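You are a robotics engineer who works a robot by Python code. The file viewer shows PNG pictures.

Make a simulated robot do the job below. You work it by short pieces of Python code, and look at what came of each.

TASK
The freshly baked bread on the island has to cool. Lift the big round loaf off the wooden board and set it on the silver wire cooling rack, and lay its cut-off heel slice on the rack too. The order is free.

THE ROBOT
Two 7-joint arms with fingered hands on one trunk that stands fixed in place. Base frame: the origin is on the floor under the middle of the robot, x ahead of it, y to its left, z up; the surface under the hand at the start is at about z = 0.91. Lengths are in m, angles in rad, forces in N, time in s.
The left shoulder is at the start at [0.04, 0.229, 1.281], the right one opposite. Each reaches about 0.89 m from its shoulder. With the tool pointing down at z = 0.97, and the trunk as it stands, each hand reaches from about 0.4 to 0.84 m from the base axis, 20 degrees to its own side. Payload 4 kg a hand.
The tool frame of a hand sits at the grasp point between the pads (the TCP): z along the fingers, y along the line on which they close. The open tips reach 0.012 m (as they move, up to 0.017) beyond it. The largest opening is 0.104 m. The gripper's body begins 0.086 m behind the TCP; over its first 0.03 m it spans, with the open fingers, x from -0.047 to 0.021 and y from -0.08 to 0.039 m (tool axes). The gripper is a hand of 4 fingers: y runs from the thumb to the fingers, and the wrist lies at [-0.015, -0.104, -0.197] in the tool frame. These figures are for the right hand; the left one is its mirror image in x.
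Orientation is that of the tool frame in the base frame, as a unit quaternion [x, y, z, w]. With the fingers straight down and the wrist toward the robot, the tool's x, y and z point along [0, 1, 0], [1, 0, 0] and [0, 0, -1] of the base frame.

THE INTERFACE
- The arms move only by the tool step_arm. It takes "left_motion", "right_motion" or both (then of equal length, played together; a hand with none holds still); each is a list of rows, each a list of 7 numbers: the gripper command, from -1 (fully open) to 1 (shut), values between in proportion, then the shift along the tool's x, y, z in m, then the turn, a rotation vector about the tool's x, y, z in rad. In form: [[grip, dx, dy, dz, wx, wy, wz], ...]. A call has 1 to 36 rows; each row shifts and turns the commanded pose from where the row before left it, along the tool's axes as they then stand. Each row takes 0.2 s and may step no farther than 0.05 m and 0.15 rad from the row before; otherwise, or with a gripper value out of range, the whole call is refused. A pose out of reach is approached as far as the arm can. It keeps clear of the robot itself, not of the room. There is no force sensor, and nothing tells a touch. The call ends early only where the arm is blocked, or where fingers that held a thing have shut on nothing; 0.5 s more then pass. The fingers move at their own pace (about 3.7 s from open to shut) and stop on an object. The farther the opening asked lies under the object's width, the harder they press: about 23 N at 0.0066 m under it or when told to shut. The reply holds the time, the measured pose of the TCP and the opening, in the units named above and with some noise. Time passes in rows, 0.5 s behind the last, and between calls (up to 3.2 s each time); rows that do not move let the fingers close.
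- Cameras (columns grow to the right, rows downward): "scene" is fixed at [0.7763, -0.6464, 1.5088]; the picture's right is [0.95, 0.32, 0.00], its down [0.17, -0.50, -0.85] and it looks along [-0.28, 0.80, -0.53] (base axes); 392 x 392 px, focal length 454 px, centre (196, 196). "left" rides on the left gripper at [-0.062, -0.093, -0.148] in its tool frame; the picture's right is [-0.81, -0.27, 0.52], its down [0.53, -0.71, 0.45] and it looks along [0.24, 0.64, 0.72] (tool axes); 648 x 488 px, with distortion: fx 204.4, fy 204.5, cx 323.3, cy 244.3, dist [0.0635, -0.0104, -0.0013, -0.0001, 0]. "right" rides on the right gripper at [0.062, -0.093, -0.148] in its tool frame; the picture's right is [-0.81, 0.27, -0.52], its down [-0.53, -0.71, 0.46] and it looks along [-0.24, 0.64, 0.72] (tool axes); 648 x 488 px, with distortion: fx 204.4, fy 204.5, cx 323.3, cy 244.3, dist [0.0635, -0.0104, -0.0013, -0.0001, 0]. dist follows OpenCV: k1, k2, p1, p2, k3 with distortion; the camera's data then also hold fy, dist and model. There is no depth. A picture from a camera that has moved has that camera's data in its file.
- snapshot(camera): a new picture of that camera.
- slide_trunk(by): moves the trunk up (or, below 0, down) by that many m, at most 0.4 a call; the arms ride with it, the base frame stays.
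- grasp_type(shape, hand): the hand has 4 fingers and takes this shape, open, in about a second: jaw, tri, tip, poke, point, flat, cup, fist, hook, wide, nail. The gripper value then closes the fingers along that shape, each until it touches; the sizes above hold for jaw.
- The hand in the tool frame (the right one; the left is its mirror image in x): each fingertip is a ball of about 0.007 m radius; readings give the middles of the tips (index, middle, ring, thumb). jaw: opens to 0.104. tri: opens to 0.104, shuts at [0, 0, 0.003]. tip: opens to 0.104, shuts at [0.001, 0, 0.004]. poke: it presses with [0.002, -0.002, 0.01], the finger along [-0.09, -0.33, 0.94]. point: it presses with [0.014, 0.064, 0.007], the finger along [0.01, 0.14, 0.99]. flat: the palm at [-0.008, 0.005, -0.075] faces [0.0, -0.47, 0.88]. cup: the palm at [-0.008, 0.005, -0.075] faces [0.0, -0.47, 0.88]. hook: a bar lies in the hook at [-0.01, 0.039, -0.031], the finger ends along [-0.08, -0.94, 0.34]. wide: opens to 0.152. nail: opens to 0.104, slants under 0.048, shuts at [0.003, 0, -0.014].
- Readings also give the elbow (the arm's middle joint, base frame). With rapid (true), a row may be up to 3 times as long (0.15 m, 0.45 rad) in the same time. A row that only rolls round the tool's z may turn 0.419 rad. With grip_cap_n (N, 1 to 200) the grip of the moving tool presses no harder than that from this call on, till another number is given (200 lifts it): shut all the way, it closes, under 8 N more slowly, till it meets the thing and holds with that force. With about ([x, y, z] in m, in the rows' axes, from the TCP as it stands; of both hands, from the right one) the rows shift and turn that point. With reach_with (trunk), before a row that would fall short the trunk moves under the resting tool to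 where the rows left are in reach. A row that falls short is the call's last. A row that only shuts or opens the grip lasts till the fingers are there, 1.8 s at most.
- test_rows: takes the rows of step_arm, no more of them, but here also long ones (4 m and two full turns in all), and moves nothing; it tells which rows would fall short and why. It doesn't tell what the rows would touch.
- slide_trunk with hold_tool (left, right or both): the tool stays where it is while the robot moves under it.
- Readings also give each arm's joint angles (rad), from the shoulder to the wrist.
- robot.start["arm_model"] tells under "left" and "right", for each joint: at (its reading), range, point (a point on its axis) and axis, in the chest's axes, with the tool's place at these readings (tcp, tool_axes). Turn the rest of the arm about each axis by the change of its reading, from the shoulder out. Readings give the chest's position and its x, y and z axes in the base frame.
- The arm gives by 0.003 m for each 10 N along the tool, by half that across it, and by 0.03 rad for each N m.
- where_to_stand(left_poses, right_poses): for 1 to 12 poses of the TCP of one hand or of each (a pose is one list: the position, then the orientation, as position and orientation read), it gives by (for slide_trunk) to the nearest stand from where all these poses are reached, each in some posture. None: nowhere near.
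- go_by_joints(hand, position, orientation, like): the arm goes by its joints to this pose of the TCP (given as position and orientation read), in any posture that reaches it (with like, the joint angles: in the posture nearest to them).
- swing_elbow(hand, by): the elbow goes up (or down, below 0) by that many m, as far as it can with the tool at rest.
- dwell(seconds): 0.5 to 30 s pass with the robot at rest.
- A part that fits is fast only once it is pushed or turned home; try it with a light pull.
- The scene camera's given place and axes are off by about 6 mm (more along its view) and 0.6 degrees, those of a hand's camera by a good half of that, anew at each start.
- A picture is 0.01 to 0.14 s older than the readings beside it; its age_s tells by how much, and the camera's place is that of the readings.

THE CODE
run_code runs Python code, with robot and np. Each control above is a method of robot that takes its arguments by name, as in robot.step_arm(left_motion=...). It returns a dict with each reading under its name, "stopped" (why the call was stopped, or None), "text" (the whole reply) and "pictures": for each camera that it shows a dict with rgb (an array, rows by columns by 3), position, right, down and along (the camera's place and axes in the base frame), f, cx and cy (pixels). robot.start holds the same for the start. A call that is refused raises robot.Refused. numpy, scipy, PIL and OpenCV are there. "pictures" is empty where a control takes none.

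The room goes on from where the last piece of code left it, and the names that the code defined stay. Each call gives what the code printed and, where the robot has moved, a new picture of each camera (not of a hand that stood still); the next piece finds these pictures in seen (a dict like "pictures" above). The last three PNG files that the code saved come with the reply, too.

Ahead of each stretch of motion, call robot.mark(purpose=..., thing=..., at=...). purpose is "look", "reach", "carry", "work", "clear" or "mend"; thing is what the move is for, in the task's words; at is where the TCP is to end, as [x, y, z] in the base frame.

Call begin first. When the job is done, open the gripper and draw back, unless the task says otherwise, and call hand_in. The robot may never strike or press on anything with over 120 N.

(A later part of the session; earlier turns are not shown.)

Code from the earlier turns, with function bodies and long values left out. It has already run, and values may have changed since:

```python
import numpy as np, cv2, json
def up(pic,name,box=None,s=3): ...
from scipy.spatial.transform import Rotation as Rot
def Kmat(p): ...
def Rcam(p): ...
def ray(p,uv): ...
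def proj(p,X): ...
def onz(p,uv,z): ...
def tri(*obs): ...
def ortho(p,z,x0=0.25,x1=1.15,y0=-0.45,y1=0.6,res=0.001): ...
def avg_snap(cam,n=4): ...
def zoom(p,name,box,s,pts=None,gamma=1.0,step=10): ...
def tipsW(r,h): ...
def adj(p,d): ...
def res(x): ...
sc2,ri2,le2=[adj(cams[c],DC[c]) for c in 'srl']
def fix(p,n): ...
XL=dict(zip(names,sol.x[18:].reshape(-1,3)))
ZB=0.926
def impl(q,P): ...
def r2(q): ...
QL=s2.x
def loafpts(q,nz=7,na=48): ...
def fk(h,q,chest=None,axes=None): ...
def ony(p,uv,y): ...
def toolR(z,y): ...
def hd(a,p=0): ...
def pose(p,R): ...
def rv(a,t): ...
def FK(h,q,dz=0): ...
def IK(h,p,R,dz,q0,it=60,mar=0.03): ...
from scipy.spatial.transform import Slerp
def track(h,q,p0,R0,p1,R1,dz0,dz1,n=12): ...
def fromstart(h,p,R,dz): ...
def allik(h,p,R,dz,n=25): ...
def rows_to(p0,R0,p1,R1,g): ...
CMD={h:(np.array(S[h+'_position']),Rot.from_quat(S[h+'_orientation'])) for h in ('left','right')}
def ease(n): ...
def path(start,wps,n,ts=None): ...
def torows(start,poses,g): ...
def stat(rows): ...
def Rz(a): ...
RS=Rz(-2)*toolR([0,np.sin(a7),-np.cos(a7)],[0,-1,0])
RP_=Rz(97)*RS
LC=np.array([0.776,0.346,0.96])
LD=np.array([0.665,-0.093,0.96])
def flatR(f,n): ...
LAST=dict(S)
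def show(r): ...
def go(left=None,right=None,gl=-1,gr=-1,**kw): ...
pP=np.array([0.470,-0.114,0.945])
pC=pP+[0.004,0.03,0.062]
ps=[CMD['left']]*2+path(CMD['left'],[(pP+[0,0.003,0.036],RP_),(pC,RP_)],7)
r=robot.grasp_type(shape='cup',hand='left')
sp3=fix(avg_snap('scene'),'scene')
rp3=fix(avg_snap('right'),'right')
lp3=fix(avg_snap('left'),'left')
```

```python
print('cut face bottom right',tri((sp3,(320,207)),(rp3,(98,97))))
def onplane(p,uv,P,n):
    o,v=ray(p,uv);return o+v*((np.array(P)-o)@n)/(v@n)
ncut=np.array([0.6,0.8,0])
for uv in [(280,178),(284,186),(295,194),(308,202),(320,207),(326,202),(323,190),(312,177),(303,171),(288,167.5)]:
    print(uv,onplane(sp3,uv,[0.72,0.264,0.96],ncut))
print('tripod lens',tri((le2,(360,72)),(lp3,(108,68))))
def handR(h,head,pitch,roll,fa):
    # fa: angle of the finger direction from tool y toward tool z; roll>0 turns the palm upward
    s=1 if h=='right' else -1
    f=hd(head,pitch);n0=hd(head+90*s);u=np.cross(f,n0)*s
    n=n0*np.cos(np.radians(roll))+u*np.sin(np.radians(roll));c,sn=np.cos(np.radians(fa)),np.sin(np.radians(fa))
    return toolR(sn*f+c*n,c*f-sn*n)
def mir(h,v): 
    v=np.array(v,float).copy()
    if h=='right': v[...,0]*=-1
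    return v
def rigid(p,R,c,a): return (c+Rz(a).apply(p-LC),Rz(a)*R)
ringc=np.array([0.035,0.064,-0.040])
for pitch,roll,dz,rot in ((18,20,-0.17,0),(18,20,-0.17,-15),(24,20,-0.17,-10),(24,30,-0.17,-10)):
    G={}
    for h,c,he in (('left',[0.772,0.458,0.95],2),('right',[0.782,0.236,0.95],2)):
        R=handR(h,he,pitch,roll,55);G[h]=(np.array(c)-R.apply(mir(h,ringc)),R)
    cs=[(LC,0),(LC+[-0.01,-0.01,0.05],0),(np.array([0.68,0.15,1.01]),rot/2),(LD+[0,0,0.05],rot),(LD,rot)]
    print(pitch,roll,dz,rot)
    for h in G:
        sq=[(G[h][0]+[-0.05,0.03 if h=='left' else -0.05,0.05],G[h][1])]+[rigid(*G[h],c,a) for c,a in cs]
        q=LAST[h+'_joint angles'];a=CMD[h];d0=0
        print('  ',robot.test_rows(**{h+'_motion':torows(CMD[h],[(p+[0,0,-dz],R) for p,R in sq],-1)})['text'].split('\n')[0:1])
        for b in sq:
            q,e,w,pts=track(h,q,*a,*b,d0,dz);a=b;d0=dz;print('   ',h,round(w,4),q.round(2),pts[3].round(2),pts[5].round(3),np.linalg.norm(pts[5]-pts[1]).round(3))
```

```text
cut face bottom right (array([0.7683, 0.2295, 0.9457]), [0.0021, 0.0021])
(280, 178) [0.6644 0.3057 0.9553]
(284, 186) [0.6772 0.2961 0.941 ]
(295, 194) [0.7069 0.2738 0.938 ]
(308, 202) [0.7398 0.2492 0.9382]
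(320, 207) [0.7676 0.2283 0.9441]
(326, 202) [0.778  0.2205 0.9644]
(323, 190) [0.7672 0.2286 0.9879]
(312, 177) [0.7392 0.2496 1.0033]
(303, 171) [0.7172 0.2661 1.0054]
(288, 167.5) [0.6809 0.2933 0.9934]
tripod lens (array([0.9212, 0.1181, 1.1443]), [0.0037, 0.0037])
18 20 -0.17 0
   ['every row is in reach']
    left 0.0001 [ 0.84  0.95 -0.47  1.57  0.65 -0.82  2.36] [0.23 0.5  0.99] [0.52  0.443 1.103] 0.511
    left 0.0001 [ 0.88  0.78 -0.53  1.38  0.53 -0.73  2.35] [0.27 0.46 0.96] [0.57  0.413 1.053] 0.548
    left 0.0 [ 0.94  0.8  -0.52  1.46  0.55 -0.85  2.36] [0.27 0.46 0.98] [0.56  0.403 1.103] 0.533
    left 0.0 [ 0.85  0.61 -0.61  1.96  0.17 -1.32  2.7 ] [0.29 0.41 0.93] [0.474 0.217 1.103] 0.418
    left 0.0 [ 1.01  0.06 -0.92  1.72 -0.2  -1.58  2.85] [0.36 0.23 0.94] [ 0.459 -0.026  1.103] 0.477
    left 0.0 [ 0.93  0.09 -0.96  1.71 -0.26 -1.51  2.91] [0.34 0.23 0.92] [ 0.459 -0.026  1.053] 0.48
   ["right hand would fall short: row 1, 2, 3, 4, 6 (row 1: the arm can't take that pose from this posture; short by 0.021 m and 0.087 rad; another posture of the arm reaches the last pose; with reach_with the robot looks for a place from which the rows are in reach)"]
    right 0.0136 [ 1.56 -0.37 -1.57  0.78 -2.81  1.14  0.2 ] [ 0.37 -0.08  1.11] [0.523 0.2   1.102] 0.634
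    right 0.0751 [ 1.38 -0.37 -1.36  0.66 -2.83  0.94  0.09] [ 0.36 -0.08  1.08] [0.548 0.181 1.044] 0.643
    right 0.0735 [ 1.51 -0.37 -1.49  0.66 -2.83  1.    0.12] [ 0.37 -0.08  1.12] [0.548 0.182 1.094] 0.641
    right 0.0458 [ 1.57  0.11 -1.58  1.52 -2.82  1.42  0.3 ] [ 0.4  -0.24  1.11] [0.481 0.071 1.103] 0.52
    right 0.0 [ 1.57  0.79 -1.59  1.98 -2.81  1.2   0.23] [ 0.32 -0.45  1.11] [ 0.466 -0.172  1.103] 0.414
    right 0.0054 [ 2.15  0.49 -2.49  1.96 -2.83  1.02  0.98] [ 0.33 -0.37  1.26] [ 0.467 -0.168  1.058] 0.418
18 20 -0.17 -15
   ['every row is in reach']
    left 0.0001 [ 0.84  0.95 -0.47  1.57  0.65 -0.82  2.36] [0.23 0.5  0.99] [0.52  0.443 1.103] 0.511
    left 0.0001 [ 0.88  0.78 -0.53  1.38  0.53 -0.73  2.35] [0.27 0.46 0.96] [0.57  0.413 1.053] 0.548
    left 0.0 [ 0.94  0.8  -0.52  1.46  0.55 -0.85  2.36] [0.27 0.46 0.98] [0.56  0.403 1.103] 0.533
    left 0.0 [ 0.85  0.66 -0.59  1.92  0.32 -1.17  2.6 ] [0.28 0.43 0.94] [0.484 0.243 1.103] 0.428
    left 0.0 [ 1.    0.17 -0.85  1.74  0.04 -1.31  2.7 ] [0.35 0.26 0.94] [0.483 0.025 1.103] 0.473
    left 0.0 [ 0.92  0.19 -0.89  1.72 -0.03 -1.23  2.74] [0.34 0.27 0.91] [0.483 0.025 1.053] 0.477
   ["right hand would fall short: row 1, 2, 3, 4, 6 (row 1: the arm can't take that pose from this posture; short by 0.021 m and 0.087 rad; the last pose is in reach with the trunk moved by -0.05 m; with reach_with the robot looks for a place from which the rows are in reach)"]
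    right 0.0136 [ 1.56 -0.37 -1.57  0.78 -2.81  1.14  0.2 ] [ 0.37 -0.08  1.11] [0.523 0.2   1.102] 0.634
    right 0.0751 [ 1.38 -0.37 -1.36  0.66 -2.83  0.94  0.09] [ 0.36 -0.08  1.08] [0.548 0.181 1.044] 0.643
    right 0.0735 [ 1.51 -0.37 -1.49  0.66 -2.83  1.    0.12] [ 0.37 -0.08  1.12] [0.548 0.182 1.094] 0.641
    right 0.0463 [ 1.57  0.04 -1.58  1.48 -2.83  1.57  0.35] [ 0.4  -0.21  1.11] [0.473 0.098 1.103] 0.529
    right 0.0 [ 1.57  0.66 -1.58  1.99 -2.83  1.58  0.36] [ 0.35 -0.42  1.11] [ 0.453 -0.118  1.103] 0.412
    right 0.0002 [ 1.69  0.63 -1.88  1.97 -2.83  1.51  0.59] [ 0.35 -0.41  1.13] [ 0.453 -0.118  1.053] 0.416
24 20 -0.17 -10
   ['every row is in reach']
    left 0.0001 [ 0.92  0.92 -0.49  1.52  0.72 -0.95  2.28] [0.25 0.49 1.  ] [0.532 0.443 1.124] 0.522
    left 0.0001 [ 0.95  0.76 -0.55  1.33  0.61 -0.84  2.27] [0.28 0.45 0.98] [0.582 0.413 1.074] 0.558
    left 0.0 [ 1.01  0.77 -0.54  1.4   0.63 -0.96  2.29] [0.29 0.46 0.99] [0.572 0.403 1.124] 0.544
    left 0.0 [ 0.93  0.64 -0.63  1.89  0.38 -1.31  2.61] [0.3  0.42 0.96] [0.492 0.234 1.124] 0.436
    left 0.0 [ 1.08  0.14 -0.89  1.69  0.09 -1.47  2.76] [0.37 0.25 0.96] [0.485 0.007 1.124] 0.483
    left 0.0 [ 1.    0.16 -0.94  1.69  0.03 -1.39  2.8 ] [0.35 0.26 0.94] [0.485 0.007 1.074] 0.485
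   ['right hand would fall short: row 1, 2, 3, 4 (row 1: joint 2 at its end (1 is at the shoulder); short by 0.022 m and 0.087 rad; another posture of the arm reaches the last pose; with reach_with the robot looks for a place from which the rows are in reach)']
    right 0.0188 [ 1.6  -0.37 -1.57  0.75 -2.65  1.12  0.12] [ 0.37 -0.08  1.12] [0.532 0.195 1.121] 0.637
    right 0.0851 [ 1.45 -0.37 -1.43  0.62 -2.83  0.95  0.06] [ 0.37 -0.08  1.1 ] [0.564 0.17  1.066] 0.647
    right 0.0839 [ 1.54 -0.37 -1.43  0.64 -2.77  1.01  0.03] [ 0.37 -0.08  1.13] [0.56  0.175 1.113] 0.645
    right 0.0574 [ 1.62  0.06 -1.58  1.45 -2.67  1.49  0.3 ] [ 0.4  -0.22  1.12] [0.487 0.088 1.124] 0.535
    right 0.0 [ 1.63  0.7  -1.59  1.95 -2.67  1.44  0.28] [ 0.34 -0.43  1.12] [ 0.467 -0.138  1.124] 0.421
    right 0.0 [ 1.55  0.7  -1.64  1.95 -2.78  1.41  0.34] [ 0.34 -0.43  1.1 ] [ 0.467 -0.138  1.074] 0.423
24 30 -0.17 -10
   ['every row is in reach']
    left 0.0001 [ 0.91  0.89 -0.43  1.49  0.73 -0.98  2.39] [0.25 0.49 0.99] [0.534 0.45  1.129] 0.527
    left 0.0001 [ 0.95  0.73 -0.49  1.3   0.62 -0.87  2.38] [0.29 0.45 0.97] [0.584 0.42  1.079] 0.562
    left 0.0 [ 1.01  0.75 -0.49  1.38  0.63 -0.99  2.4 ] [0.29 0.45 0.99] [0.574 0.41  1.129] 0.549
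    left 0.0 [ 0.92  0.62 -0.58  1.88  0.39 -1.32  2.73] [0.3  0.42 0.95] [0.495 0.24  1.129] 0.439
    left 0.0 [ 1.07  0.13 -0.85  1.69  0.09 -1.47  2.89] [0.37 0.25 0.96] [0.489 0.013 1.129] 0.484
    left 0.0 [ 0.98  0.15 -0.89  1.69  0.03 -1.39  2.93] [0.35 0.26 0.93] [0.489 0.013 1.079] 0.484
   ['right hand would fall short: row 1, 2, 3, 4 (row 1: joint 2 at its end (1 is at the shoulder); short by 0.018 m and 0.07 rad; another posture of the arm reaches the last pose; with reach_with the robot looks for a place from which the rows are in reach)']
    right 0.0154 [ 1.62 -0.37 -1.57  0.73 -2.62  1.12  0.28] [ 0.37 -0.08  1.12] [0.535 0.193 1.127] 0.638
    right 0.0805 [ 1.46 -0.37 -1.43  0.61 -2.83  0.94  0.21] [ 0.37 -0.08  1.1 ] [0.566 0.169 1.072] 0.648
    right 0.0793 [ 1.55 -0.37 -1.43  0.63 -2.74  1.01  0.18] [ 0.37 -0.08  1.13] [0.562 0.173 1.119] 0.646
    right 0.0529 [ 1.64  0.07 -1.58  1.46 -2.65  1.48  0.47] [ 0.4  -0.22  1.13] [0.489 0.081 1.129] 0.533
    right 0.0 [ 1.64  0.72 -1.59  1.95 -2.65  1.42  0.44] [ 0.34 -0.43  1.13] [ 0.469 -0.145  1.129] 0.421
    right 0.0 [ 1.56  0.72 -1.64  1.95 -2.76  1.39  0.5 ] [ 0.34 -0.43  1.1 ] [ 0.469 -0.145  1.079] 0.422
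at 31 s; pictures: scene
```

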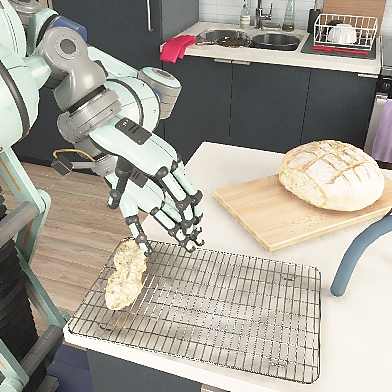

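```python
from scipy.spatial import cKDTree
QM=QL.copy();QM[7]=2.4
def loafsurf(q):
    cx,cy,a,b,z0,h,n1,n2=q; th=np.radians(45); out=[]
    for ph in np.linspace(-np.pi/2+0.02,np.pi/2-0.02,140):
        if ph>0: r=np.cos(ph)**(2/n1);z=z0+h*np.sin(ph)**(2/n1)
        else: r=np.cos(ph)**(2/n2);z=z0-(z0-ZB)*np.sin(-ph)**(2/n2)
        t=np.linspace(0,2*np.pi,400,endpoint=False);u=a*r*np.cos(t);v=b*r*np.sin(t)
        out.append(np.c_[cx+u*np.cos(th)-v*np.sin(th),cy+u*np.sin(th)+v*np.cos(th),np.full(400,z)])
    P=np.vstack(out);d=(P-[0.72,0.264,0])@ncut;P=P-np.minimum(d,0)[:,None]*ncut;return P
SURF=loafsurf(QM);KD=cKDTree(SURF)
def sdf(P):
    d,i=KD.query(P);ins=(impl(QM,P)<0)&((P-[0.72,0.264,0])@ncut>0);s=np.where(ins,-1,1)
    return d*s,(P-SURF[i])/d[:,None]*s[:,None]
MCP=np.array([[-0.012,0.030,-0.085],[0.010,0.036,-0.082],[0.031,0.031,-0.082],[-0.035,0.0,-0.075]])
CUP=np.array([[-0.0191,0.0981,-0.028],[0.0095,0.1073,-0.0224],[0.0384,0.0976,-0.0233],[-0.0567,0.0375,-0.0336]])
def fingers(h,p,R,tips=CUP):
    s=np.linspace(0,1,10)[:,None]
    return [R.apply(mir(h,MCP[i]*(1-s)+tips[i]*s))+p for i in range(4)]
def contact(h,p,R,tips=CUP):
    Ft=np.zeros(3);c=np.zeros(3);w=0
    for nm,P in zip(('idx','mid','ring','thumb'),fingers(h,p,R,tips)):
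        d,n=sdf(P);ind=0.008-d;print('    ',nm,(ind*1000).round().astype(int),'tip',P[-1])
        f=np.maximum(ind,0)*2e4*0.01;Ft+=-(f[:,None]*n).sum(0);c+=(f[:,None]*P).sum(0);w+=f.sum()
    print('     F',Ft.round(1),'centre',c/max(w,1e-9))
def bytip(h,tip,head,pitch,roll,tips=CUP):
    R=handR(h,head,pitch,roll,40);return (np.array(tip)-R.apply(mir(h,tips[2])),R)
dz=-0.17
for tip,he,pitch,roll in (([0.795,0.243,0.938],20,20,15),([0.795,0.243,0.938],24,20,15),([0.795,0.243,0.938],24,15,15),([0.785,0.243,0.938],20,20,15),([0.785,0.243,0.938],20,20,35),([0.805,0.246,0.938],24,15,15)):
    g=bytip('right',tip,he,pitch,roll)
    sq=[(g[0]+[-0.05,-0.05,0.04],g[1]),g]
    print(tip,he,pitch,roll,robot.test_rows(right_motion=torows(CMD['right'],[(p+[0,0,-dz],R) for p,R in sq],-1))['text'].split('\n')[0])
    print('    ',fromstart('right',*g,dz));contact('right',*g)
```

```text
[0.795, 0.243, 0.938] 20 20 15 right hand would fall short: row 1, 2 (row 1: the arm would meet the other arm; short by 0.008 m and 0.035 rad; the last pose is in reach with the trunk moved by -0.05 m; with reach_with the robot looks for a place from which the rows are in reach)
     err 0.000 worst 0.000 q [ 1.35 -0.32 -1.29  0.69 -2.83  0.51 -0.35] elbow [ 0.37 -0.09  1.05] wrist [0.57 0.15 1.05] d 0.642
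     idx [-38 -31 -26 -21 -16 -12  -8  -5  -2  -1] tip [0.8166 0.231  0.9901]
     mid [-30 -22 -14  -6   0   4   8  11  13  14] tip [0.815  0.2366 0.9601]
     ring [-34 -26 -18 -11  -3   5  12  11  10   7] tip [0.795 0.243 0.938]
     thumb [-50 -47 -45 -42 -40 -38 -36 -35 -33 -32] tip [0.7788 0.2425 1.0498]
     F [-1.2 13.4  5. ] centre [0.7905 0.2338 0.9562]
[0.795, 0.243, 0.938] 24 20 15 right hand would fall short: row 2 (row 2: the arm would meet the other arm; short by 0.049 m and 0.0 rad; the last pose is in reach with the trunk moved by -0.05 m; with reach_with the robot looks for a place from which the rows are in reach)
     err 0.000 worst 0.000 q [ 1.25 -0.31 -1.04  0.73 -2.79  0.5  -0.69] elbow [ 0.36 -0.1   1.02] wrist [0.58 0.14 1.05] d 0.638
     idx [-40 -34 -28 -22 -17 -13  -8  -5  -2   0] tip [0.8174 0.2325 0.9901]
     mid [-32 -24 -16  -8  -2   3   7  11  13  15] tip [0.8154 0.238  0.9601]
     ring [-37 -29 -20 -12  -4   4  10  11   9   7] tip [0.795 0.243 0.938]
     thumb [-53 -50 -47 -44 -42 -39 -37 -36 -34 -33] tip [0.7789 0.2414 1.0498]
     F [-1.6 14.8  4.7] centre [0.7926 0.2338 0.9564]
[0.795, 0.243, 0.938] 24 15 15 right hand would fall short: row 1, 2 (row 1: the arm would meet the other arm; short by 0.05 m and 0.192 rad; the last pose is in reach with the trunk moved by -0.1 m; with reach_with the robot looks for a place from which the rows are in reach)
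     err 0.009 worst 0.009 q [ 1.42 -0.24 -1.52  0.77 -2.83  0.38 -0.12] elbow [ 0.38 -0.12  1.06] wrist [0.57 0.13 1.04] d 0.635
     idx [-42 -35 -28 -23 -18 -13  -9  -6  -3  -1] tip [0.8132 0.2306 0.9914]
     mid [-36 -27 -18 -10  -3   2   6  10  13  15] tip [0.8135 0.2372 0.9615]
     ring [-39 -31 -22 -14  -6   3   9   9   9   7] tip [0.795 0.243 0.938]
     thumb [-53 -50 -47 -44 -42 -40 -38 -36 -35 -33] tip [0.7701 0.2375 1.048 ]
     F [ 0.2 13.3  1.5] centre [0.7921 0.2335 0.9557]
[0.785, 0.243, 0.938] 20 20 15 right hand would fall short: row 1, 2 (row 1: the arm would meet the other arm; short by 0.018 m and 0.07 rad; the last pose is in reach with the trunk moved by -0.05 m; with reach_with the robot looks for a place from which the rows are in reach)
     err 0.000 worst 0.000 q [ 1.38 -0.28 -1.39  0.78 -2.83  0.55 -0.22] elbow [ 0.37 -0.11  1.05] wrist [0.56 0.15 1.05] d 0.634
     idx [-42 -35 -28 -22 -17 -12  -8  -4  -1   2] tip [0.8066 0.231  0.9901]
     mid [-36 -28 -20 -12  -4   4   8  12  15  16] tip [0.805  0.2366 0.9601]
     ring [-40 -32 -24 -17  -9  -1   7  11  10   7] tip [0.785 0.243 0.938]
     thumb [-53 -50 -47 -44 -42 -39 -37 -35 -34 -32] tip [0.7688 0.2425 1.0498]
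     F [-1.  13.6  4.7] centre [0.7849 0.2341 0.9576]
[0.785, 0.243, 0.938] 20 20 35 right hand would fall short: row 1, 2 (row 1: the arm would meet the other arm; short by 0.03 m and 0.14 rad; the last pose is in reach with the trunk moved by -0.05 m; with reach_with the robot looks for a place from which the rows are in reach)
     err 0.000 worst 0.000 q [ 1.65 -0.29 -2.01  0.81 -2.83  0.48  0.85] elbow [ 0.38 -0.1   1.12] wrist [0.56 0.14 1.05] d 0.631
     idx [-51 -44 -37 -31 -26 -22 -18 -15 -13 -11] tip [0.8095 0.2134 0.981 ]
     mid [-42 -34 -26 -18 -10  -3   1   4   6   7] tip [0.8059 0.2281 0.9545]
     ring [-42 -34 -26 -18 -10  -2   6  10  10   7] tip [0.785 0.243 0.938]
     thumb [-65 -63 -60 -58 -56 -54 -52 -51 -49 -48] tip [0.7792 0.2097 1.0458]
     F [-0.1  5.6  4.8] centre [0.7817 0.2331 0.9487]
[0.805, 0.246, 0.938] 24 15 15 right hand would fall short: row 1, 2 (row 1: the arm would meet the other arm; short by 0.036 m and 0.14 rad; the last pose is in reach with the trunk moved by -0.1 m; with reach_with the robot looks for a place from which the rows are in reach)
     err 0.005 worst 0.005 q [ 1.4  -0.28 -1.48  0.66 -2.83  0.33 -0.17] elbow [ 0.37 -0.1   1.06] wrist [0.58 0.13 1.03] d 0.644
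     idx [-36 -30 -24 -19 -15 -11  -7  -5  -3  -1] tip [0.8232 0.2336 0.9914]
     mid [-27 -19 -11  -4   1   5   9  11  13  14] tip [0.8235 0.2402 0.9615]
     ring [-31 -22 -14  -6   3  10  11  11   9   7] tip [0.805 0.246 0.938]
     thumb [-48 -45 -43 -40 -38 -37 -35 -34 -33 -32] tip [0.7801 0.2405 1.048 ]
     F [-3.9 14.5  6.3] centre [0.7976 0.235  0.9559]
at 31 s; pictures: scene
```

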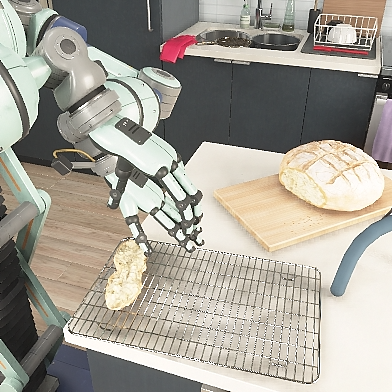

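```python
GL=bytip('left',[0.795,0.462,0.938],8,22,20);GR=bytip('right',[0.79,0.245,0.938],22,22,20)
contact('left',*GL);contact('right',*GR)
RdyL=bytip('left',[0.70,0.49,1.02],8,22,20)
RdyR=bytip('right',[0.72,0.03,1.20],22,22,20)
sl=Slerp([0,1],Rot.concatenate([CMD['left'][1],RdyL[1]]))
pl=path(CMD['left'],[(np.array([0.50,0.22,1.06]),sl(0.55)),RdyL],28)
pr=[CMD['right']]*4+path(CMD['right'],[RdyR],24)
print(stat(torows(CMD['left'],pl,-1)),stat(torows(CMD['right'],pr,-1)),RdyL[0],RdyR[0])
print([round(float(min(sdf(P)[0].min() for P in fingers('left',*a))),3) for a in pl])
print(robot.test_rows(left_motion=torows(CMD['left'],pl,-1),right_motion=torows(CMD['right'],pr,-1))['text'])
for h,pp in (('left',pl),('right',pr)):
    q=LAST[h+'_joint angles']
    for i,a in enumerate(pp):
        q,e,pts=IK(h,*a,0,q)
        if i%4==3: print(h,round(e,4),q.round(2),pts[3].round(2),pts[5].round(2))
```

```text
idx [-27 -24 -21 -19 -18 -18 -18 -19 -20 -22] tip [0.8089 0.4875 0.9878]
     mid [-10  -6  -4  -2  -1  -1  -1  -3  -6  -9] tip [0.8096 0.4793 0.9584]
     ring [ 3  7 10 13 15 15 12  9  5  0] tip [0.795 0.462 0.938]
     thumb [-41 -40 -39 -39 -39 -39 -39 -39 -40 -41] tip [0.7832 0.464  1.0503]
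     F [  2.7 -14.    3.9] centre [0.7528 0.4585 0.9586]
     idx [-41 -34 -28 -23 -17 -13  -9  -5  -2   0] tip [0.8148 0.2298 0.9878]
     mid [-32 -24 -16  -8  -1   4   9  12  14  16] tip [0.8113 0.2373 0.9584]
     ring [-36 -28 -20 -12  -5   3  11  12  11   7] tip [0.79  0.245 0.938]
     thumb [-55 -52 -49 -46 -44 -42 -40 -38 -37 -35] tip [0.7808 0.2374 1.0503]
     F [-2.1 12.4  2.4] centre [0.7878 0.2348 0.9558]
(28, np.float64(0.0272), np.float64(0.103)) (28, np.float64(0.0185), np.float64(0.105)) [0.6774 0.4236 1.1014] [0.6673 0.0762 1.2814]
[0.326, 0.317, 0.305, 0.291, 0.274, 0.257, 0.237, 0.217, 0.196, 0.177, 0.159, 0.141, 0.127, 0.118, 0.111, 0.105, 0.099, 0.092, 0.086, 0.081, 0.074, 0.068, 0.064, 0.061, 0.059, 0.059, 0.058, 0.059]
every row is in reach
left fingertips at the last pose, as now bent (base frame): [[0.712, 0.517, 1.07], [0.714, 0.511, 1.041], [0.697, 0.494, 1.021], [0.687, 0.493, 1.132]]
right fingertips at the last pose, as now bent (base frame): [[0.716, 0.058, 1.258], [0.71, 0.062, 1.243], [0.7, 0.061, 1.228], [0.619, 0.096, 1.31]]
left 0.0 [ 1.14  0.27 -1.32  1.98  0.65 -1.81  1.66] [0.37 0.29 1.14] [ 0.39 -0.01  1.22]
left 0.0 [ 1.02  0.59 -1.19  2.23  0.6  -1.67  1.8 ] [0.32 0.4  1.13] [0.37 0.1  1.22]
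left 0.0 [ 0.81  1.01 -0.98  2.38  0.58 -1.3   1.99] [0.21 0.51 1.15] [0.35 0.23 1.2 ]
left 0.0001 [ 0.54  1.38 -0.81  2.33  0.49 -0.78  2.37] [0.12 0.56 1.22] [0.34 0.34 1.18]
left 0.0 [ 0.44  1.42 -0.73  2.09  0.36 -0.47  2.74] [0.11 0.57 1.23] [0.37 0.41 1.16]
left 0.0 [ 0.5   1.28 -0.69  1.82  0.41 -0.37  2.82] [0.13 0.55 1.19] [0.43 0.45 1.15]
left 0.0002 [ 0.57  1.19 -0.69  1.66  0.46 -0.33  2.82] [0.15 0.54 1.17] [0.46 0.47 1.14]
right 0.0 [ 1.6   0.87 -1.38  2.03 -2.06  1.48 -1.99] [ 0.3  -0.47  1.29] [ 0.45 -0.2   1.35]
right 0.0 [ 1.58  0.84 -1.34  1.99 -2.02  1.43 -1.89] [ 0.31 -0.47  1.29] [ 0.46 -0.2   1.36]
right 0.0 [ 1.54  0.79 -1.26  1.92 -1.98  1.33 -1.68] [ 0.32 -0.45  1.28] [ 0.48 -0.19  1.37]
right 0.0 [ 1.46  0.71 -1.17  1.86 -2.02  1.18 -1.36] [ 0.34 -0.43  1.26] [ 0.49 -0.17  1.36]
right 0.0 [ 1.37  0.59 -1.1   1.82 -2.2   1.05 -0.98] [ 0.35 -0.4   1.23] [ 0.5  -0.14  1.34]
right 0.0 [ 1.28  0.45 -1.03  1.77 -2.43  0.98 -0.65] [ 0.37 -0.36  1.2 ] [ 0.5  -0.1   1.33]
right 0.0001 [ 1.23  0.36 -1.    1.73 -2.57  0.97 -0.49] [ 0.37 -0.33  1.18] [ 0.5  -0.07  1.32]
at 31 s; pictures: scene
```

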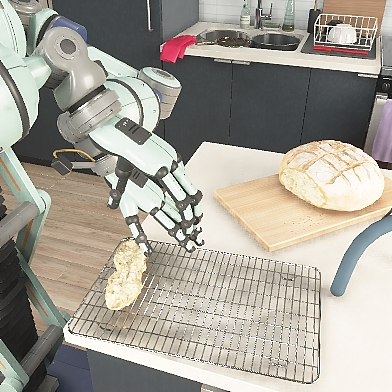

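```python
RdyL=bytip('left',[0.70,0.49,1.02],4,18,10)
RdyR=bytip('right',[0.71,0.03,1.165],22,22,15)
sl=Slerp([0,1],Rot.concatenate([CMD['left'][1],RdyL[1]]))
pl=path(CMD['left'],[(np.array([0.51,0.22,1.06]),sl(0.55)),RdyL],26)
pr=[CMD['right']]*4+path(CMD['right'],[RdyR],22)
print(min(float(min(sdf(P)[0].min() for P in fingers('left',*a))) for a in pl))
robot.mark(purpose='reach',thing='big round loaf',at=[float(v) for v in GL[0]])
r=robot.grasp_type(shape='cup',hand='right')
r=go(left=pl,right=pr,gl=-1,gr=-1,grip_cap_n=200)
```

```text
0.057635779827681616
L (26, np.float64(0.0288), np.float64(0.098))
R (26, np.float64(0.0192), np.float64(0.109))
t 38.2 stopped None chest [0.0166, -0.0001, 1.2811]
left [0.6629 0.4148 1.0893] dpos [-0.0014  0.0002  0.0015] drot [ 0.0066  0.0029 -0.0024] w 0.0571 
   q [0.541, 1.218, -0.71, 1.648, 0.513, -0.201, 2.578] elbow [0.1312, 0.5458, 1.1763] 
   tips [[-0.0192, 0.0988, -0.0295], [0.0098, 0.1106, -0.0235], [0.0387, 0.1002, -0.0281], [-0.0541, 0.0401, -0.0353]]
right [0.652  0.0795 1.2413] dpos [-0.0013 -0.0008  0.0002] drot [0.0029 0.0002 0.0021] w 0.0563 
   q [1.147, 0.37, -0.997, 1.785, -2.628, 0.963, -0.567] elbow [0.349, -0.3317, 1.1613] 
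   tips [[0.0186, 0.0993, -0.0293], [-0.009, 0.1087, -0.0241], [-0.0382, 0.1012, -0.0277], [0.0524, 0.0405, -0.0353]]
at 38 s; pictures: scene, right, left
```

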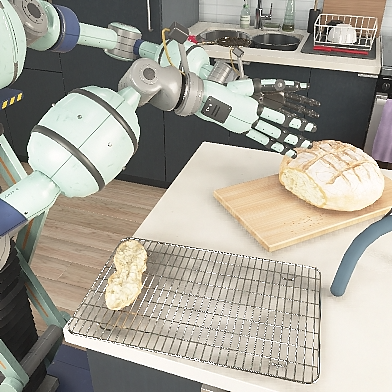

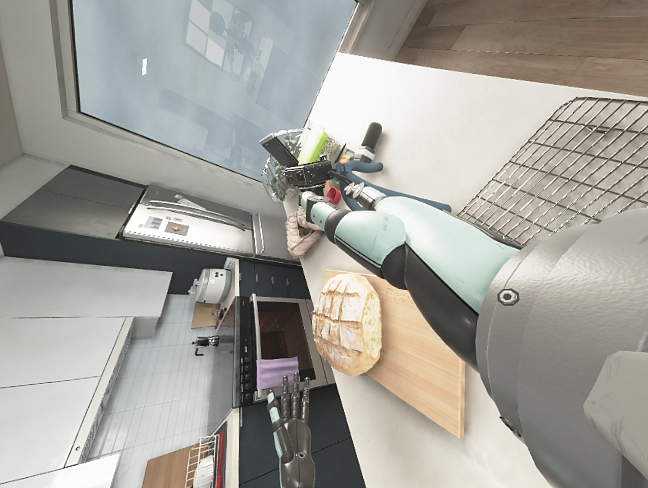

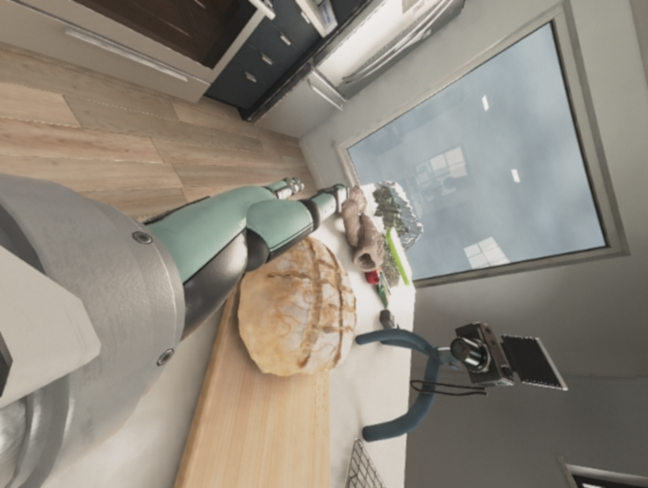

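```python
sp4=fix(avg_snap('scene'),'scene');rp4=fix(avg_snap('right'),'right');lp4=fix(avg_snap('left'),'left')
LPm=loafpts(QM);LPm=LPm-np.minimum((LPm-[0.72,0.264,0])@ncut,0)[:,None]*ncut
zoom(rp4,'a.png',(290,255,480,450),6,pts=np.vstack([LPm,XL['b1']]),gamma=1.5)
zoom(lp4,'b.png',(210,210,390,400),6,pts=LPm)
pts=FK('right',LAST['right_joint angles'])[2];print(pts)
ax=np.array([pts[3]*(1-s)+pts[5]*s for s in np.linspace(0,1,11)])
zoom(sp4,'c.png',(0,0,330,330),3,pts=ax,step=20)
print(((ax-sp4['position'])@sp4['along'])/sp4['f'])
```

```text
[[ 0.0563 -0.1578  1.281 ]
 [ 0.0563 -0.2288  1.281 ]
 [ 0.1437 -0.2662  1.2403]
 [ 0.3629 -0.3296  1.1566]
 [ 0.423  -0.2503  1.1917]
 [ 0.4901 -0.0696  1.286 ]
 [ 0.5327 -0.0393  1.269 ]]
[0.0012 0.0012 0.0013 0.0013 0.0013 0.0013 0.0013 0.0014 0.0014 0.0014
 0.0014]
at 38 s; pictures: a.png, b.png, c.png
```

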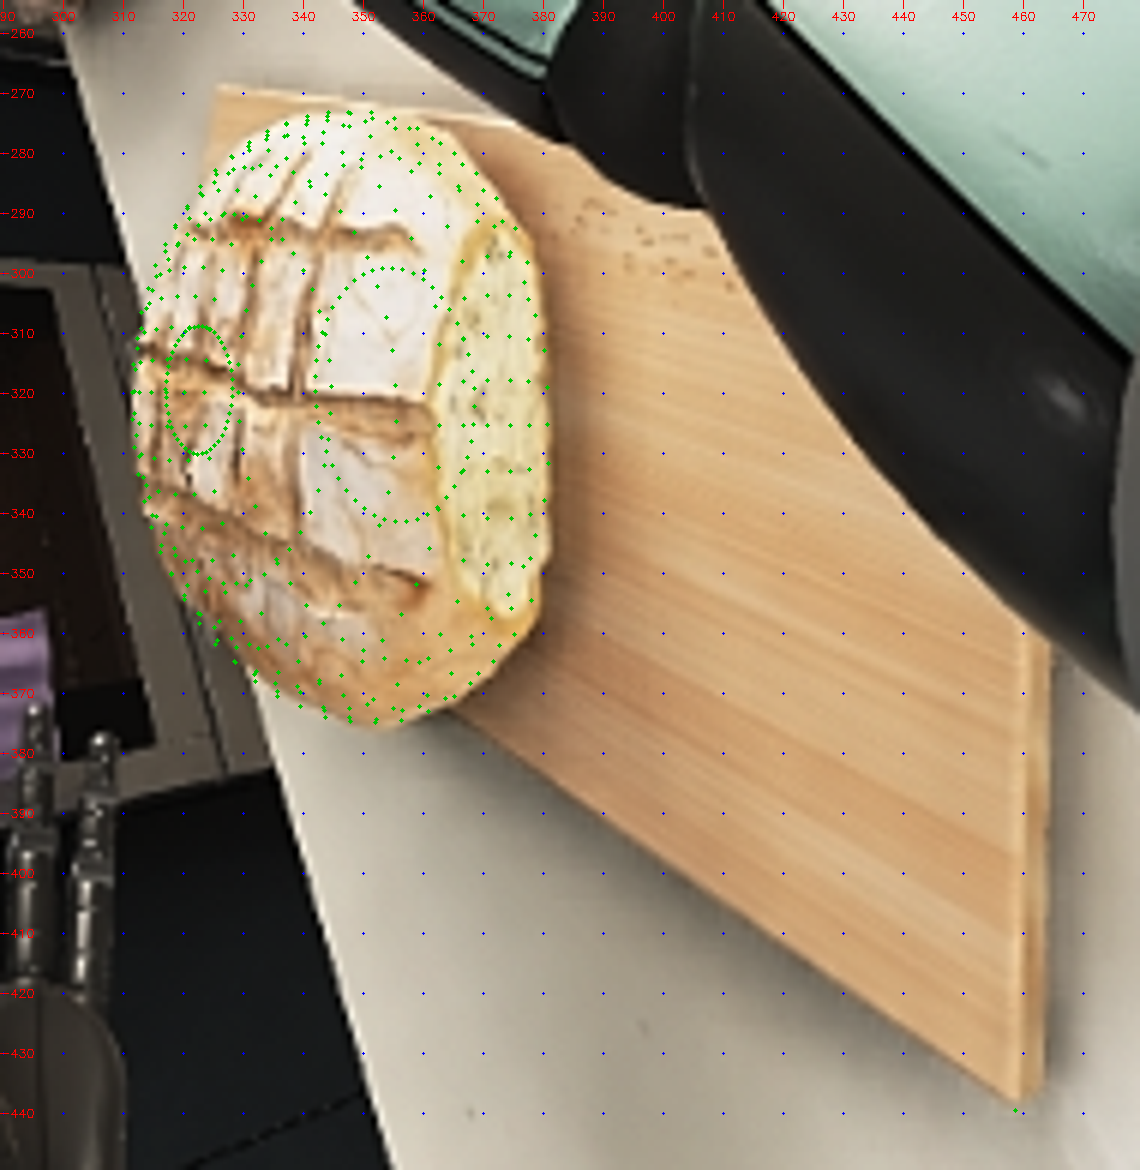

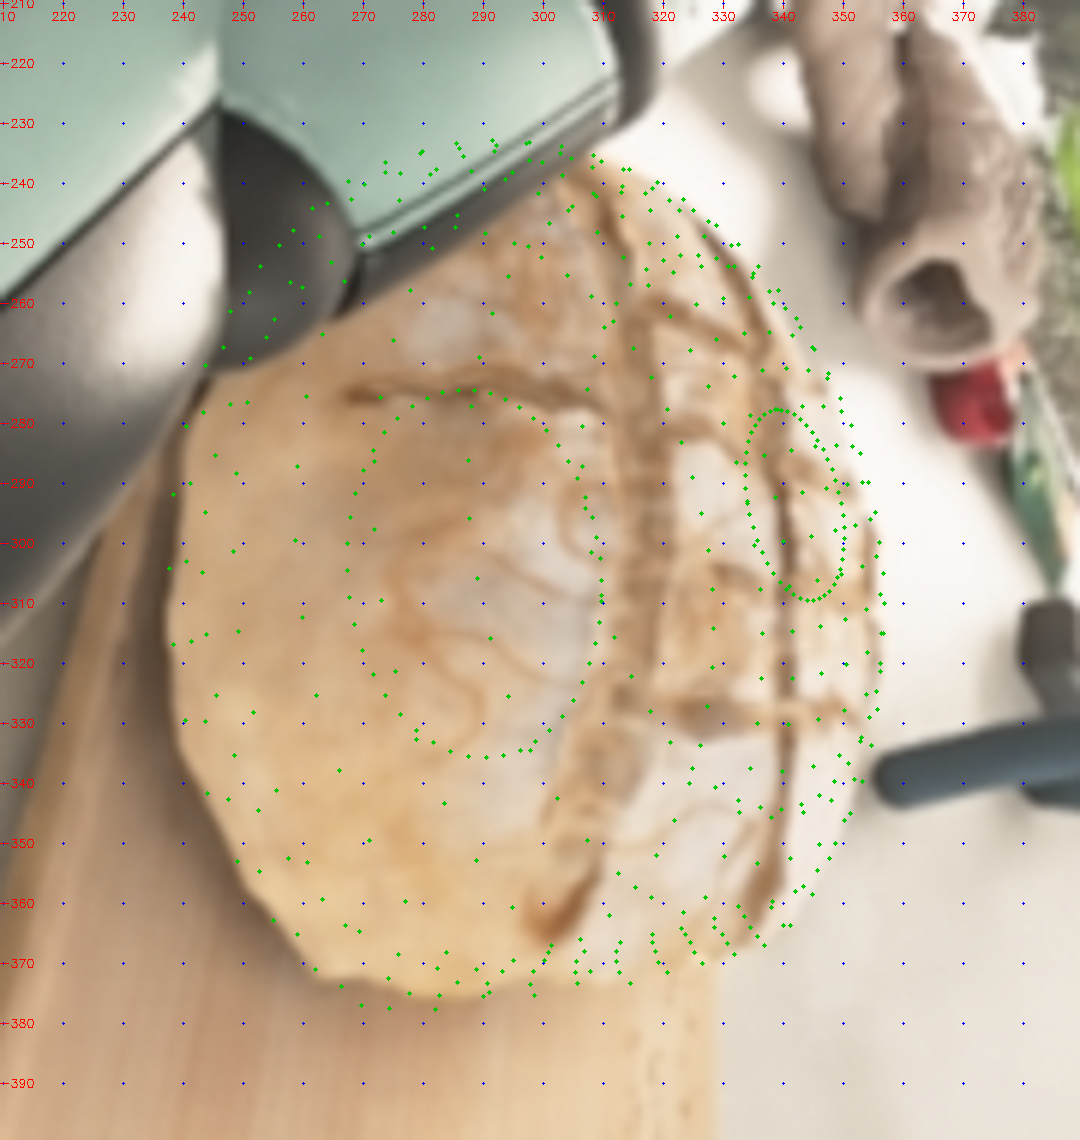

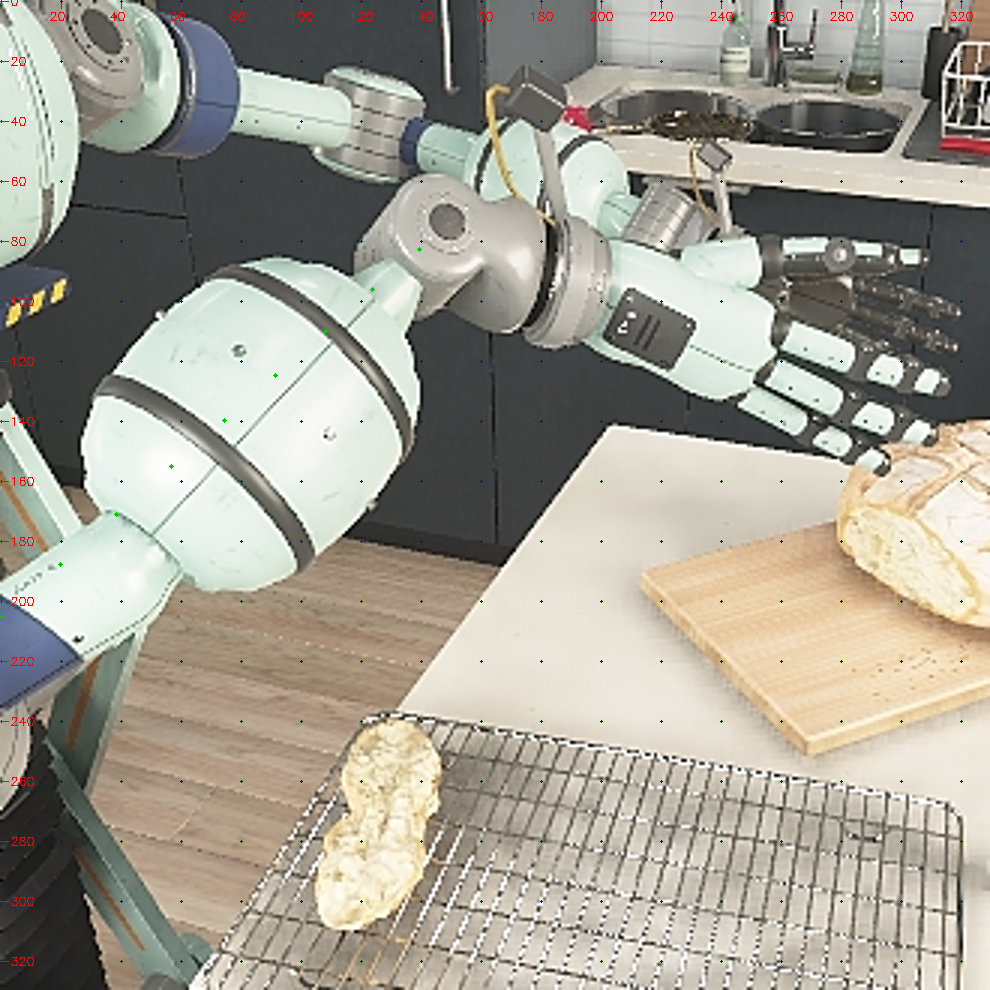

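```python
CUP=np.array([[-0.019,0.099,-0.0294],[0.0094,0.1096,-0.0238],[0.0385,0.1007,-0.028],[-0.053,0.040,-0.0353]])
def bytip(h,tip,head,pitch,roll):
    R=handR(h,head,pitch,roll,39);return (np.array(tip)-R.apply(mir(h,CUP[2])),R)
def cont(h,g): contact(h,*g,tips=CUP)
for a in (([0.79,0.458,0.938],4,18,10),([0.79,0.458,0.938],4,14,10),([0.785,0.455,0.938],0,18,10),([0.785,0.455,0.938],6,18,10)):
    print(a);cont('left',bytip('left',*a))
GL=bytip('left',[0.788,0.457,0.938],4,17,10);GR=bytip('right',[0.79,0.245,0.938],22,22,18)
cont('right',GR)
def seqs(rot,lift=0.055):
    cs=[(LC,0),(LC+[-0.015,-0.015,lift],0),(np.array([0.69,0.15,0.96+lift]),rot/2),(LD+[0,0,lift],rot),(LD,rot)]
    return {h:[(g[0]+off,g[1])]+[rigid(*g,c,a) for c,a in cs] for h,g,off in (('left',GL,np.array([0,0.03,0.003])),('right',GR,np.array([0,-0.03,0.003])))}
for dz in (-0.14,-0.17,-0.2):
  for rot in (0,-10):
    sq=seqs(rot)
    print(dz,rot,robot.test_rows(**{h+'_motion':torows(CMD[h],[(p+[0,0,-dz],R) for p,R in sq[h]],-1) for h in sq})['text'].split('\n')[:-2])
dz=-0.17;sq=seqs(-10)
for h in sq:
    q=LAST[h+'_joint angles'];a=CMD[h];d0=0
    for b in sq[h]:
        q,e,w,pts=track(h,q,*a,*b,d0,dz);a=b;d0=dz;ball=pts[5]+(pts[4]-pts[5])*0.53
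        print('   ',h,round(w,4),q.round(2),pts[3].round(2),pts[5].round(3),'ball',ball.round(3),np.linalg.norm(pts[5]-pts[1]).round(3))
```

```text
([0.79, 0.458, 0.938], 4, 18, 10)
     idx [-20 -16 -12 -10  -8  -6  -5  -5  -6  -7] tip [0.8047 0.4691 0.9925]
     mid [-5  0  3  6  9 10  9  9  6  3] tip [0.8073 0.4666 0.9619]
     ring [ 4  9 12 15 17 16 14 11  7  3] tip [0.79  0.458 0.938]
     thumb [-32 -30 -28 -27 -26 -25 -24 -24 -23 -23] tip [0.7715 0.4405 1.0451]
     F [  2.7 -24.9   3.9] centre [0.7564 0.4578 0.9617]
([0.79, 0.458, 0.938], 4, 14, 10)
     idx [-18 -14 -11  -8  -6  -5  -4  -4  -5  -7] tip [0.8008 0.4688 0.9935]
     mid [-4  1  4  7  9 10 10  9  7  4] tip [0.8056 0.4665 0.9631]
     ring [ 4  9 12 15 16 14 12 10  6  3] tip [0.79  0.458 0.938]
     thumb [-29 -28 -26 -25 -24 -23 -22 -22 -22 -22] tip [0.7641 0.44   1.0434]
     F [  2.6 -24.2   4.5] centre [0.755  0.4579 0.9601]
([0.785, 0.455, 0.938], 0, 18, 10)
     idx [-22 -18 -14 -10  -8  -5  -4  -3  -2  -3] tip [0.8004 0.465  0.9925]
     mid [-8 -3  1  5  9 10 12 12 11  9] tip [0.8028 0.4624 0.9619]
     ring [-1  4  9 13 15 16 14 12  9  5] tip [0.785 0.455 0.938]
     thumb [-35 -33 -31 -29 -27 -26 -25 -24 -23 -23] tip [0.7654 0.4389 1.0451]
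     F [  4.1 -26.3   4.2] centre [0.7594 0.4578 0.9608]
([0.785, 0.455, 0.938], 6, 18, 10)
     idx [-18 -14 -10  -7  -5  -3  -2  -2  -3  -4] tip [0.7993 0.4666 0.9925]
     mid [-3  2  6 10 11 13 13 12 10  7] tip [0.802  0.4642 0.9619]
     ring [ 6 11 15 18 20 19 16 13  9  5] tip [0.785 0.455 0.938]
     thumb [-31 -29 -27 -26 -24 -24 -23 -22 -22 -22] tip [0.7672 0.4369 1.0451]
     F [  6.8 -34.2   8. ] centre [0.7524 0.4541 0.9627]
     idx [-37 -31 -25 -19 -14  -9  -5  -1   2   4] tip [0.8138 0.2354 0.9895]
     mid [-29 -21 -12  -4   3   7  12  16  18  20] tip [0.8118 0.2417 0.9594]
     ring [-33 -25 -18 -10  -3   5  12  13  11   7] tip [0.79  0.245 0.938]
     thumb [-52 -49 -46 -43 -40 -38 -36 -33 -31 -30] tip [0.7782 0.2431 1.0474]
     F [-0.9 18.6  4.2] centre [0.7889 0.2368 0.9598]
-0.14 0 ['every row is in reach']
-0.14 -10 ['every row is in reach']
-0.17 0 ['every row is in reach']
-0.17 -10 ['every row is in reach']
-0.2 0 ['every row is in reach']
-0.2 -10 ['every row is in reach']
    left 0.0002 [ 1.21  1.11 -1.24  1.38  1.1  -0.23  2.13] [0.23 0.52 1.06] [0.54  0.476 1.04 ] ball [0.43  0.504 1.044] 0.548
    left 0.0002 [ 1.12  1.07 -1.11  1.44  0.86 -0.3   2.31] [0.23 0.52 1.04] [0.54  0.446 1.037] ball [0.433 0.482 1.035] 0.536
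    left 0.0001 [ 1.18  1.11 -1.07  1.57  0.87 -0.44  2.35] [0.23 0.53 1.06] [0.525 0.431 1.092] ball [0.422 0.475 1.077] 0.511
    left 0.0001 [ 1.06  0.96 -0.96  1.99  0.43 -0.82  2.74] [0.25 0.5  1.02] [0.464 0.27  1.092] ball [0.398 0.358 1.063] 0.41
    left 0.0 [ 1.14  0.37 -1.11  1.9   0.15 -1.17  2.83] [0.36 0.33 0.98] [0.45  0.047 1.092] ball [0.429 0.15  1.049] 0.435
    left 0.0001 [ 1.04  0.39 -1.15  1.87  0.04 -1.1   2.87] [0.35 0.33 0.95] [0.45  0.047 1.037] ball [0.423 0.151 1.002] 0.44
    right 0.0001 [ 1.25 -0.23 -1.07  0.88 -2.79  0.59 -0.57] [ 0.37 -0.13  1.02] [0.572 0.117 1.061] ball [0.508 0.025 1.038] 0.623
    right 0.0001 [ 1.28 -0.34 -1.07  0.71 -2.8   0.53 -0.56] [ 0.36 -0.09  1.03] [0.572 0.147 1.058] ball [0.504 0.057 1.042] 0.64
    right 0.0001 [ 1.32 -0.25 -1.05  0.93 -2.76  0.7  -0.56] [ 0.38 -0.12  1.04] [0.557 0.132 1.113] ball [0.501 0.038 1.081] 0.617
    right 0.0 [ 1.11  0.26 -0.98  1.8  -2.8   1.08 -0.43] [ 0.37 -0.29  0.97] [ 0.47  -0.031  1.113] ball [ 0.443 -0.126  1.058] 0.459
    right 0.0 [ 0.93  0.9  -0.76  2.13 -2.49  0.91 -0.5 ] [ 0.25 -0.49  0.99] [ 0.43  -0.254  1.113] ball [ 0.376 -0.342  1.066] 0.374
    right 0.0001 [ 0.8   0.9  -0.78  2.11 -2.62  0.81 -0.48] [ 0.24 -0.49  0.96] [ 0.43  -0.254  1.058] ball [ 0.369 -0.342  1.021] 0.378
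at 38 s; pictures: scene
```

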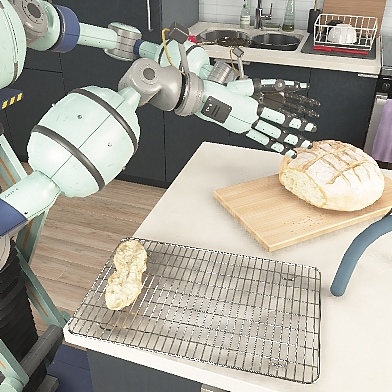

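```python
GL=bytip('left',[0.795,0.459,0.938],1,18,12);GR=bytip('right',[0.79,0.244,0.938],22,22,20)
robot.mark(purpose='reach',thing='big round loaf',at=[float(v) for v in GR[0]])
r=robot.slide_trunk(by=-0.14,hold_tool='left')
CMD['right']=(CMD['right'][0]+[0,0,-0.14],CMD['right'][1]);show(r);print(r['text'])
```

```text
t 41.0 stopped None chest [0.0145, 0.0002, 1.1416]
left [0.6656 0.4144 1.0891] dpos [ 0.0013 -0.0002  0.0013] drot [0.0032 0.0018 0.0009] w 0.0571 
   q [1.016, 1.354, -0.948, 1.745, 0.983, -0.401, 2.311] elbow [0.1352, 0.561, 1.1036] 
   tips [[-0.0192, 0.0988, -0.0295], [0.0098, 0.1106, -0.0235], [0.0387, 0.1002, -0.0281], [-0.0541, 0.0401, -0.0353]]
right [0.6527 0.0778 1.1012] dpos [-0.0006 -0.0025  0.0001] drot [0.0029 0.0002 0.0021] w 0.0563 
   q [1.155, 0.372, -1.005, 1.778, -2.625, 0.958, -0.562] elbow [0.3482, -0.3302, 1.0194] 
   tips [[0.0186, 0.0993, -0.0293], [-0.009, 0.1087, -0.0241], [-0.0382, 0.1012, -0.0277], [0.0524, 0.0405, -0.0353]]
time: 41.0
left_position: [0.6656, 0.4144, 1.0891]
left_orientation: [0.159, 0.716, -0.366, 0.573]
left_gripper_width: 0.0571
left_shape: cup
left_fingertips: [[-0.0192, 0.0988, -0.0295], [0.0098, 0.1106, -0.0235], [0.0387, 0.1002, -0.0281], [-0.0541, 0.0401, -0.0353]]
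left_joint angles: [1.016, 1.354, -0.948, 1.745, 0.983, -0.401, 2.311]
left_elbow: [0.1352, 0.561, 1.1036]
right_position: [0.6527, 0.0778, 1.1012]
right_orientation: [0.674, 0.27, 0.459, -0.512]
right_gripper_width: 0.0563
right_shape: cup
right_fingertips: [[0.0186, 0.0993, -0.0293], [-0.009, 0.1087, -0.0241], [-0.0382, 0.1012, -0.0277], [0.0524, 0.0405, -0.0353]]
right_joint angles: [1.155, 0.372, -1.005, 1.778, -2.625, 0.958, -0.562]
right_elbow: [0.3482, -0.3302, 1.0194]
trunk travel left (down, up): [-0.346, 0.161]
chest position: [0.0145, 0.0002, 1.1416]
chest axes: [[0.9999, 0.0, -0.0135], [0.0, 1.0, 0.0], [0.0135, 0.0, 0.9999]]
at 41 s; pictures: scene, right
```

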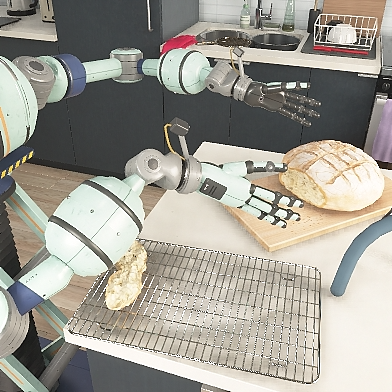

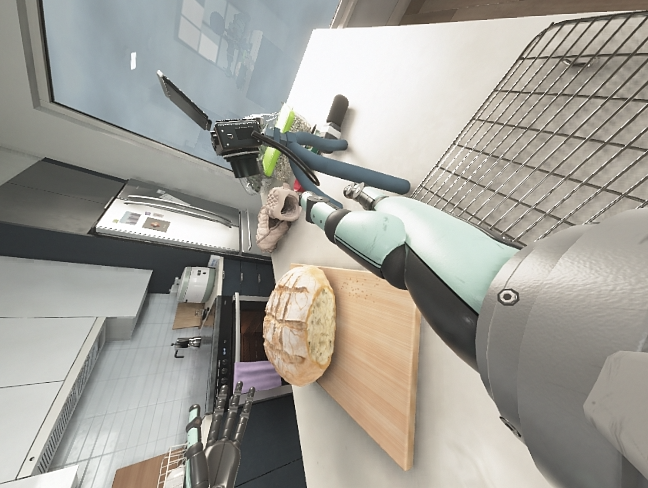

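```python
robot.mark(purpose='reach',thing='big round loaf',at=[float(v) for v in GR[0]])
r=robot.swing_elbow(hand='right',by=0.08);show(r)
def sync(r):
    for h in ('left','right'): CMD[h]=(np.array(r[h+'_position']),Rot.from_quat(r[h+'_orientation']))
sync(r)
pl=path(CMD['left'],[(GL[0]+[-0.025,0.036,0.04],GL[1]),(GL[0]+[0,0.030,0.008],GL[1])],16)
pr=path(CMD['right'],[(GR[0]+[-0.02,-0.07,0.045],GR[1]),(GR[0]+[0,-0.030,0.008],GR[1])],16)
for h,pp in (('left',pl),('right',pr)): print([round(float(min(sdf(P)[0].min() for P in fingers(h,*a,tips=CUP))),3) for a in pp])
t=robot.test_rows(left_motion=torows(CMD['left'],pl,-1),right_motion=torows(CMD['right'],pr,-1))['text'];print(t)
if t.startswith('every'):
    r=go(left=pl,right=pr)
    print(tipsW(r,'left'),tipsW(r,'right'))
```

```text
t 42.3 stopped None chest [0.0161, -0.0002, 1.1378]
left [0.665  0.415  1.0879] dpos [0.0007 0.0004 0.0001] drot [ 0.0021  0.0035 -0.001 ] w 0.0571 
   q [1.019, 1.354, -0.948, 1.745, 0.99, -0.405, 2.306] elbow [0.1334, 0.5614, 1.1027] 
   tips [[-0.0192, 0.0988, -0.0295], [0.0098, 0.1106, -0.0235], [0.0387, 0.1002, -0.0281], [-0.0541, 0.0401, -0.0353]]
right [0.6523 0.0794 1.1005] dpos [-0.001  -0.0009 -0.0006] drot [0.0029 0.0002 0.0021] w 0.0563 
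   q [1.459, 0.48, -1.395, 1.778, -2.618, 0.799, -0.204] elbow [0.3579, -0.3618, 1.1059] 
   tips [[0.0186, 0.0993, -0.0293], [-0.009, 0.1087, -0.0241], [-0.0382, 0.1012, -0.0277], [0.0524, 0.0405, -0.0353]]
[0.062, 0.06, 0.057, 0.053, 0.049, 0.045, 0.041, 0.036, 0.033, 0.03, 0.028, 0.027, 0.025, 0.023, 0.022, 0.022]
[0.212, 0.204, 0.192, 0.178, 0.161, 0.143, 0.124, 0.105, 0.086, 0.069, 0.053, 0.039, 0.028, 0.02, 0.016, 0.014]
every row is in reach
left fingertips at the last pose, as now bent (base frame): [[0.809, 0.501, 1.001], [0.812, 0.498, 0.971], [0.794, 0.489, 0.947], [0.775, 0.476, 1.055]]
right fingertips at the last pose, as now bent (base frame): [[0.814, 0.202, 0.996], [0.811, 0.209, 0.967], [0.79, 0.213, 0.946], [0.779, 0.209, 1.055]]
L (16, np.float64(0.0101), np.float64(0.009))
R (16, np.float64(0.0189), np.float64(0.01))
t 46.6 stopped None chest [0.0166, -0.0003, 1.1404]
left [0.7549 0.4127 1.018 ] dpos [-0.0009 -0.0003  0.0006] drot [-0.0054 -0.0028 -0.005 ] w 0.0571 
   q [1.07, 1.049, -1.037, 1.278, 1.595, -0.264, 1.56] elbow [0.221, 0.5156, 1.0597] 
   tips [[-0.0192, 0.0988, -0.0295], [0.0098, 0.1106, -0.0235], [0.0387, 0.1002, -0.0281], [-0.0541, 0.0401, -0.0353]]
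right [0.7362 0.2621 1.0289] dpos [ 0.0007 -0.002  -0.0004] drot [-0.0027  0.001  -0.0032] w 0.0563 
   q [1.393, -0.169, -1.468, 0.869, -2.759, 0.489, -0.122] elbow [0.3708, -0.1415, 1.0824] 
   tips [[0.0186, 0.0993, -0.0293], [-0.009, 0.1087, -0.0241], [-0.0382, 0.1012, -0.0277], [0.0524, 0.0405, -0.0353]]
[[0.8096 0.5005 1.0007]
 [0.8131 0.4971 0.9692]
 [0.7943 0.4878 0.9463]
 [0.7755 0.4759 1.0549]] [[0.8148 0.2003 0.9962]
 [0.8118 0.2073 0.9675]
 [0.7911 0.2117 0.9457]
 [0.7802 0.2069 1.0544]]
at 47 s; pictures: scene, right, left
```

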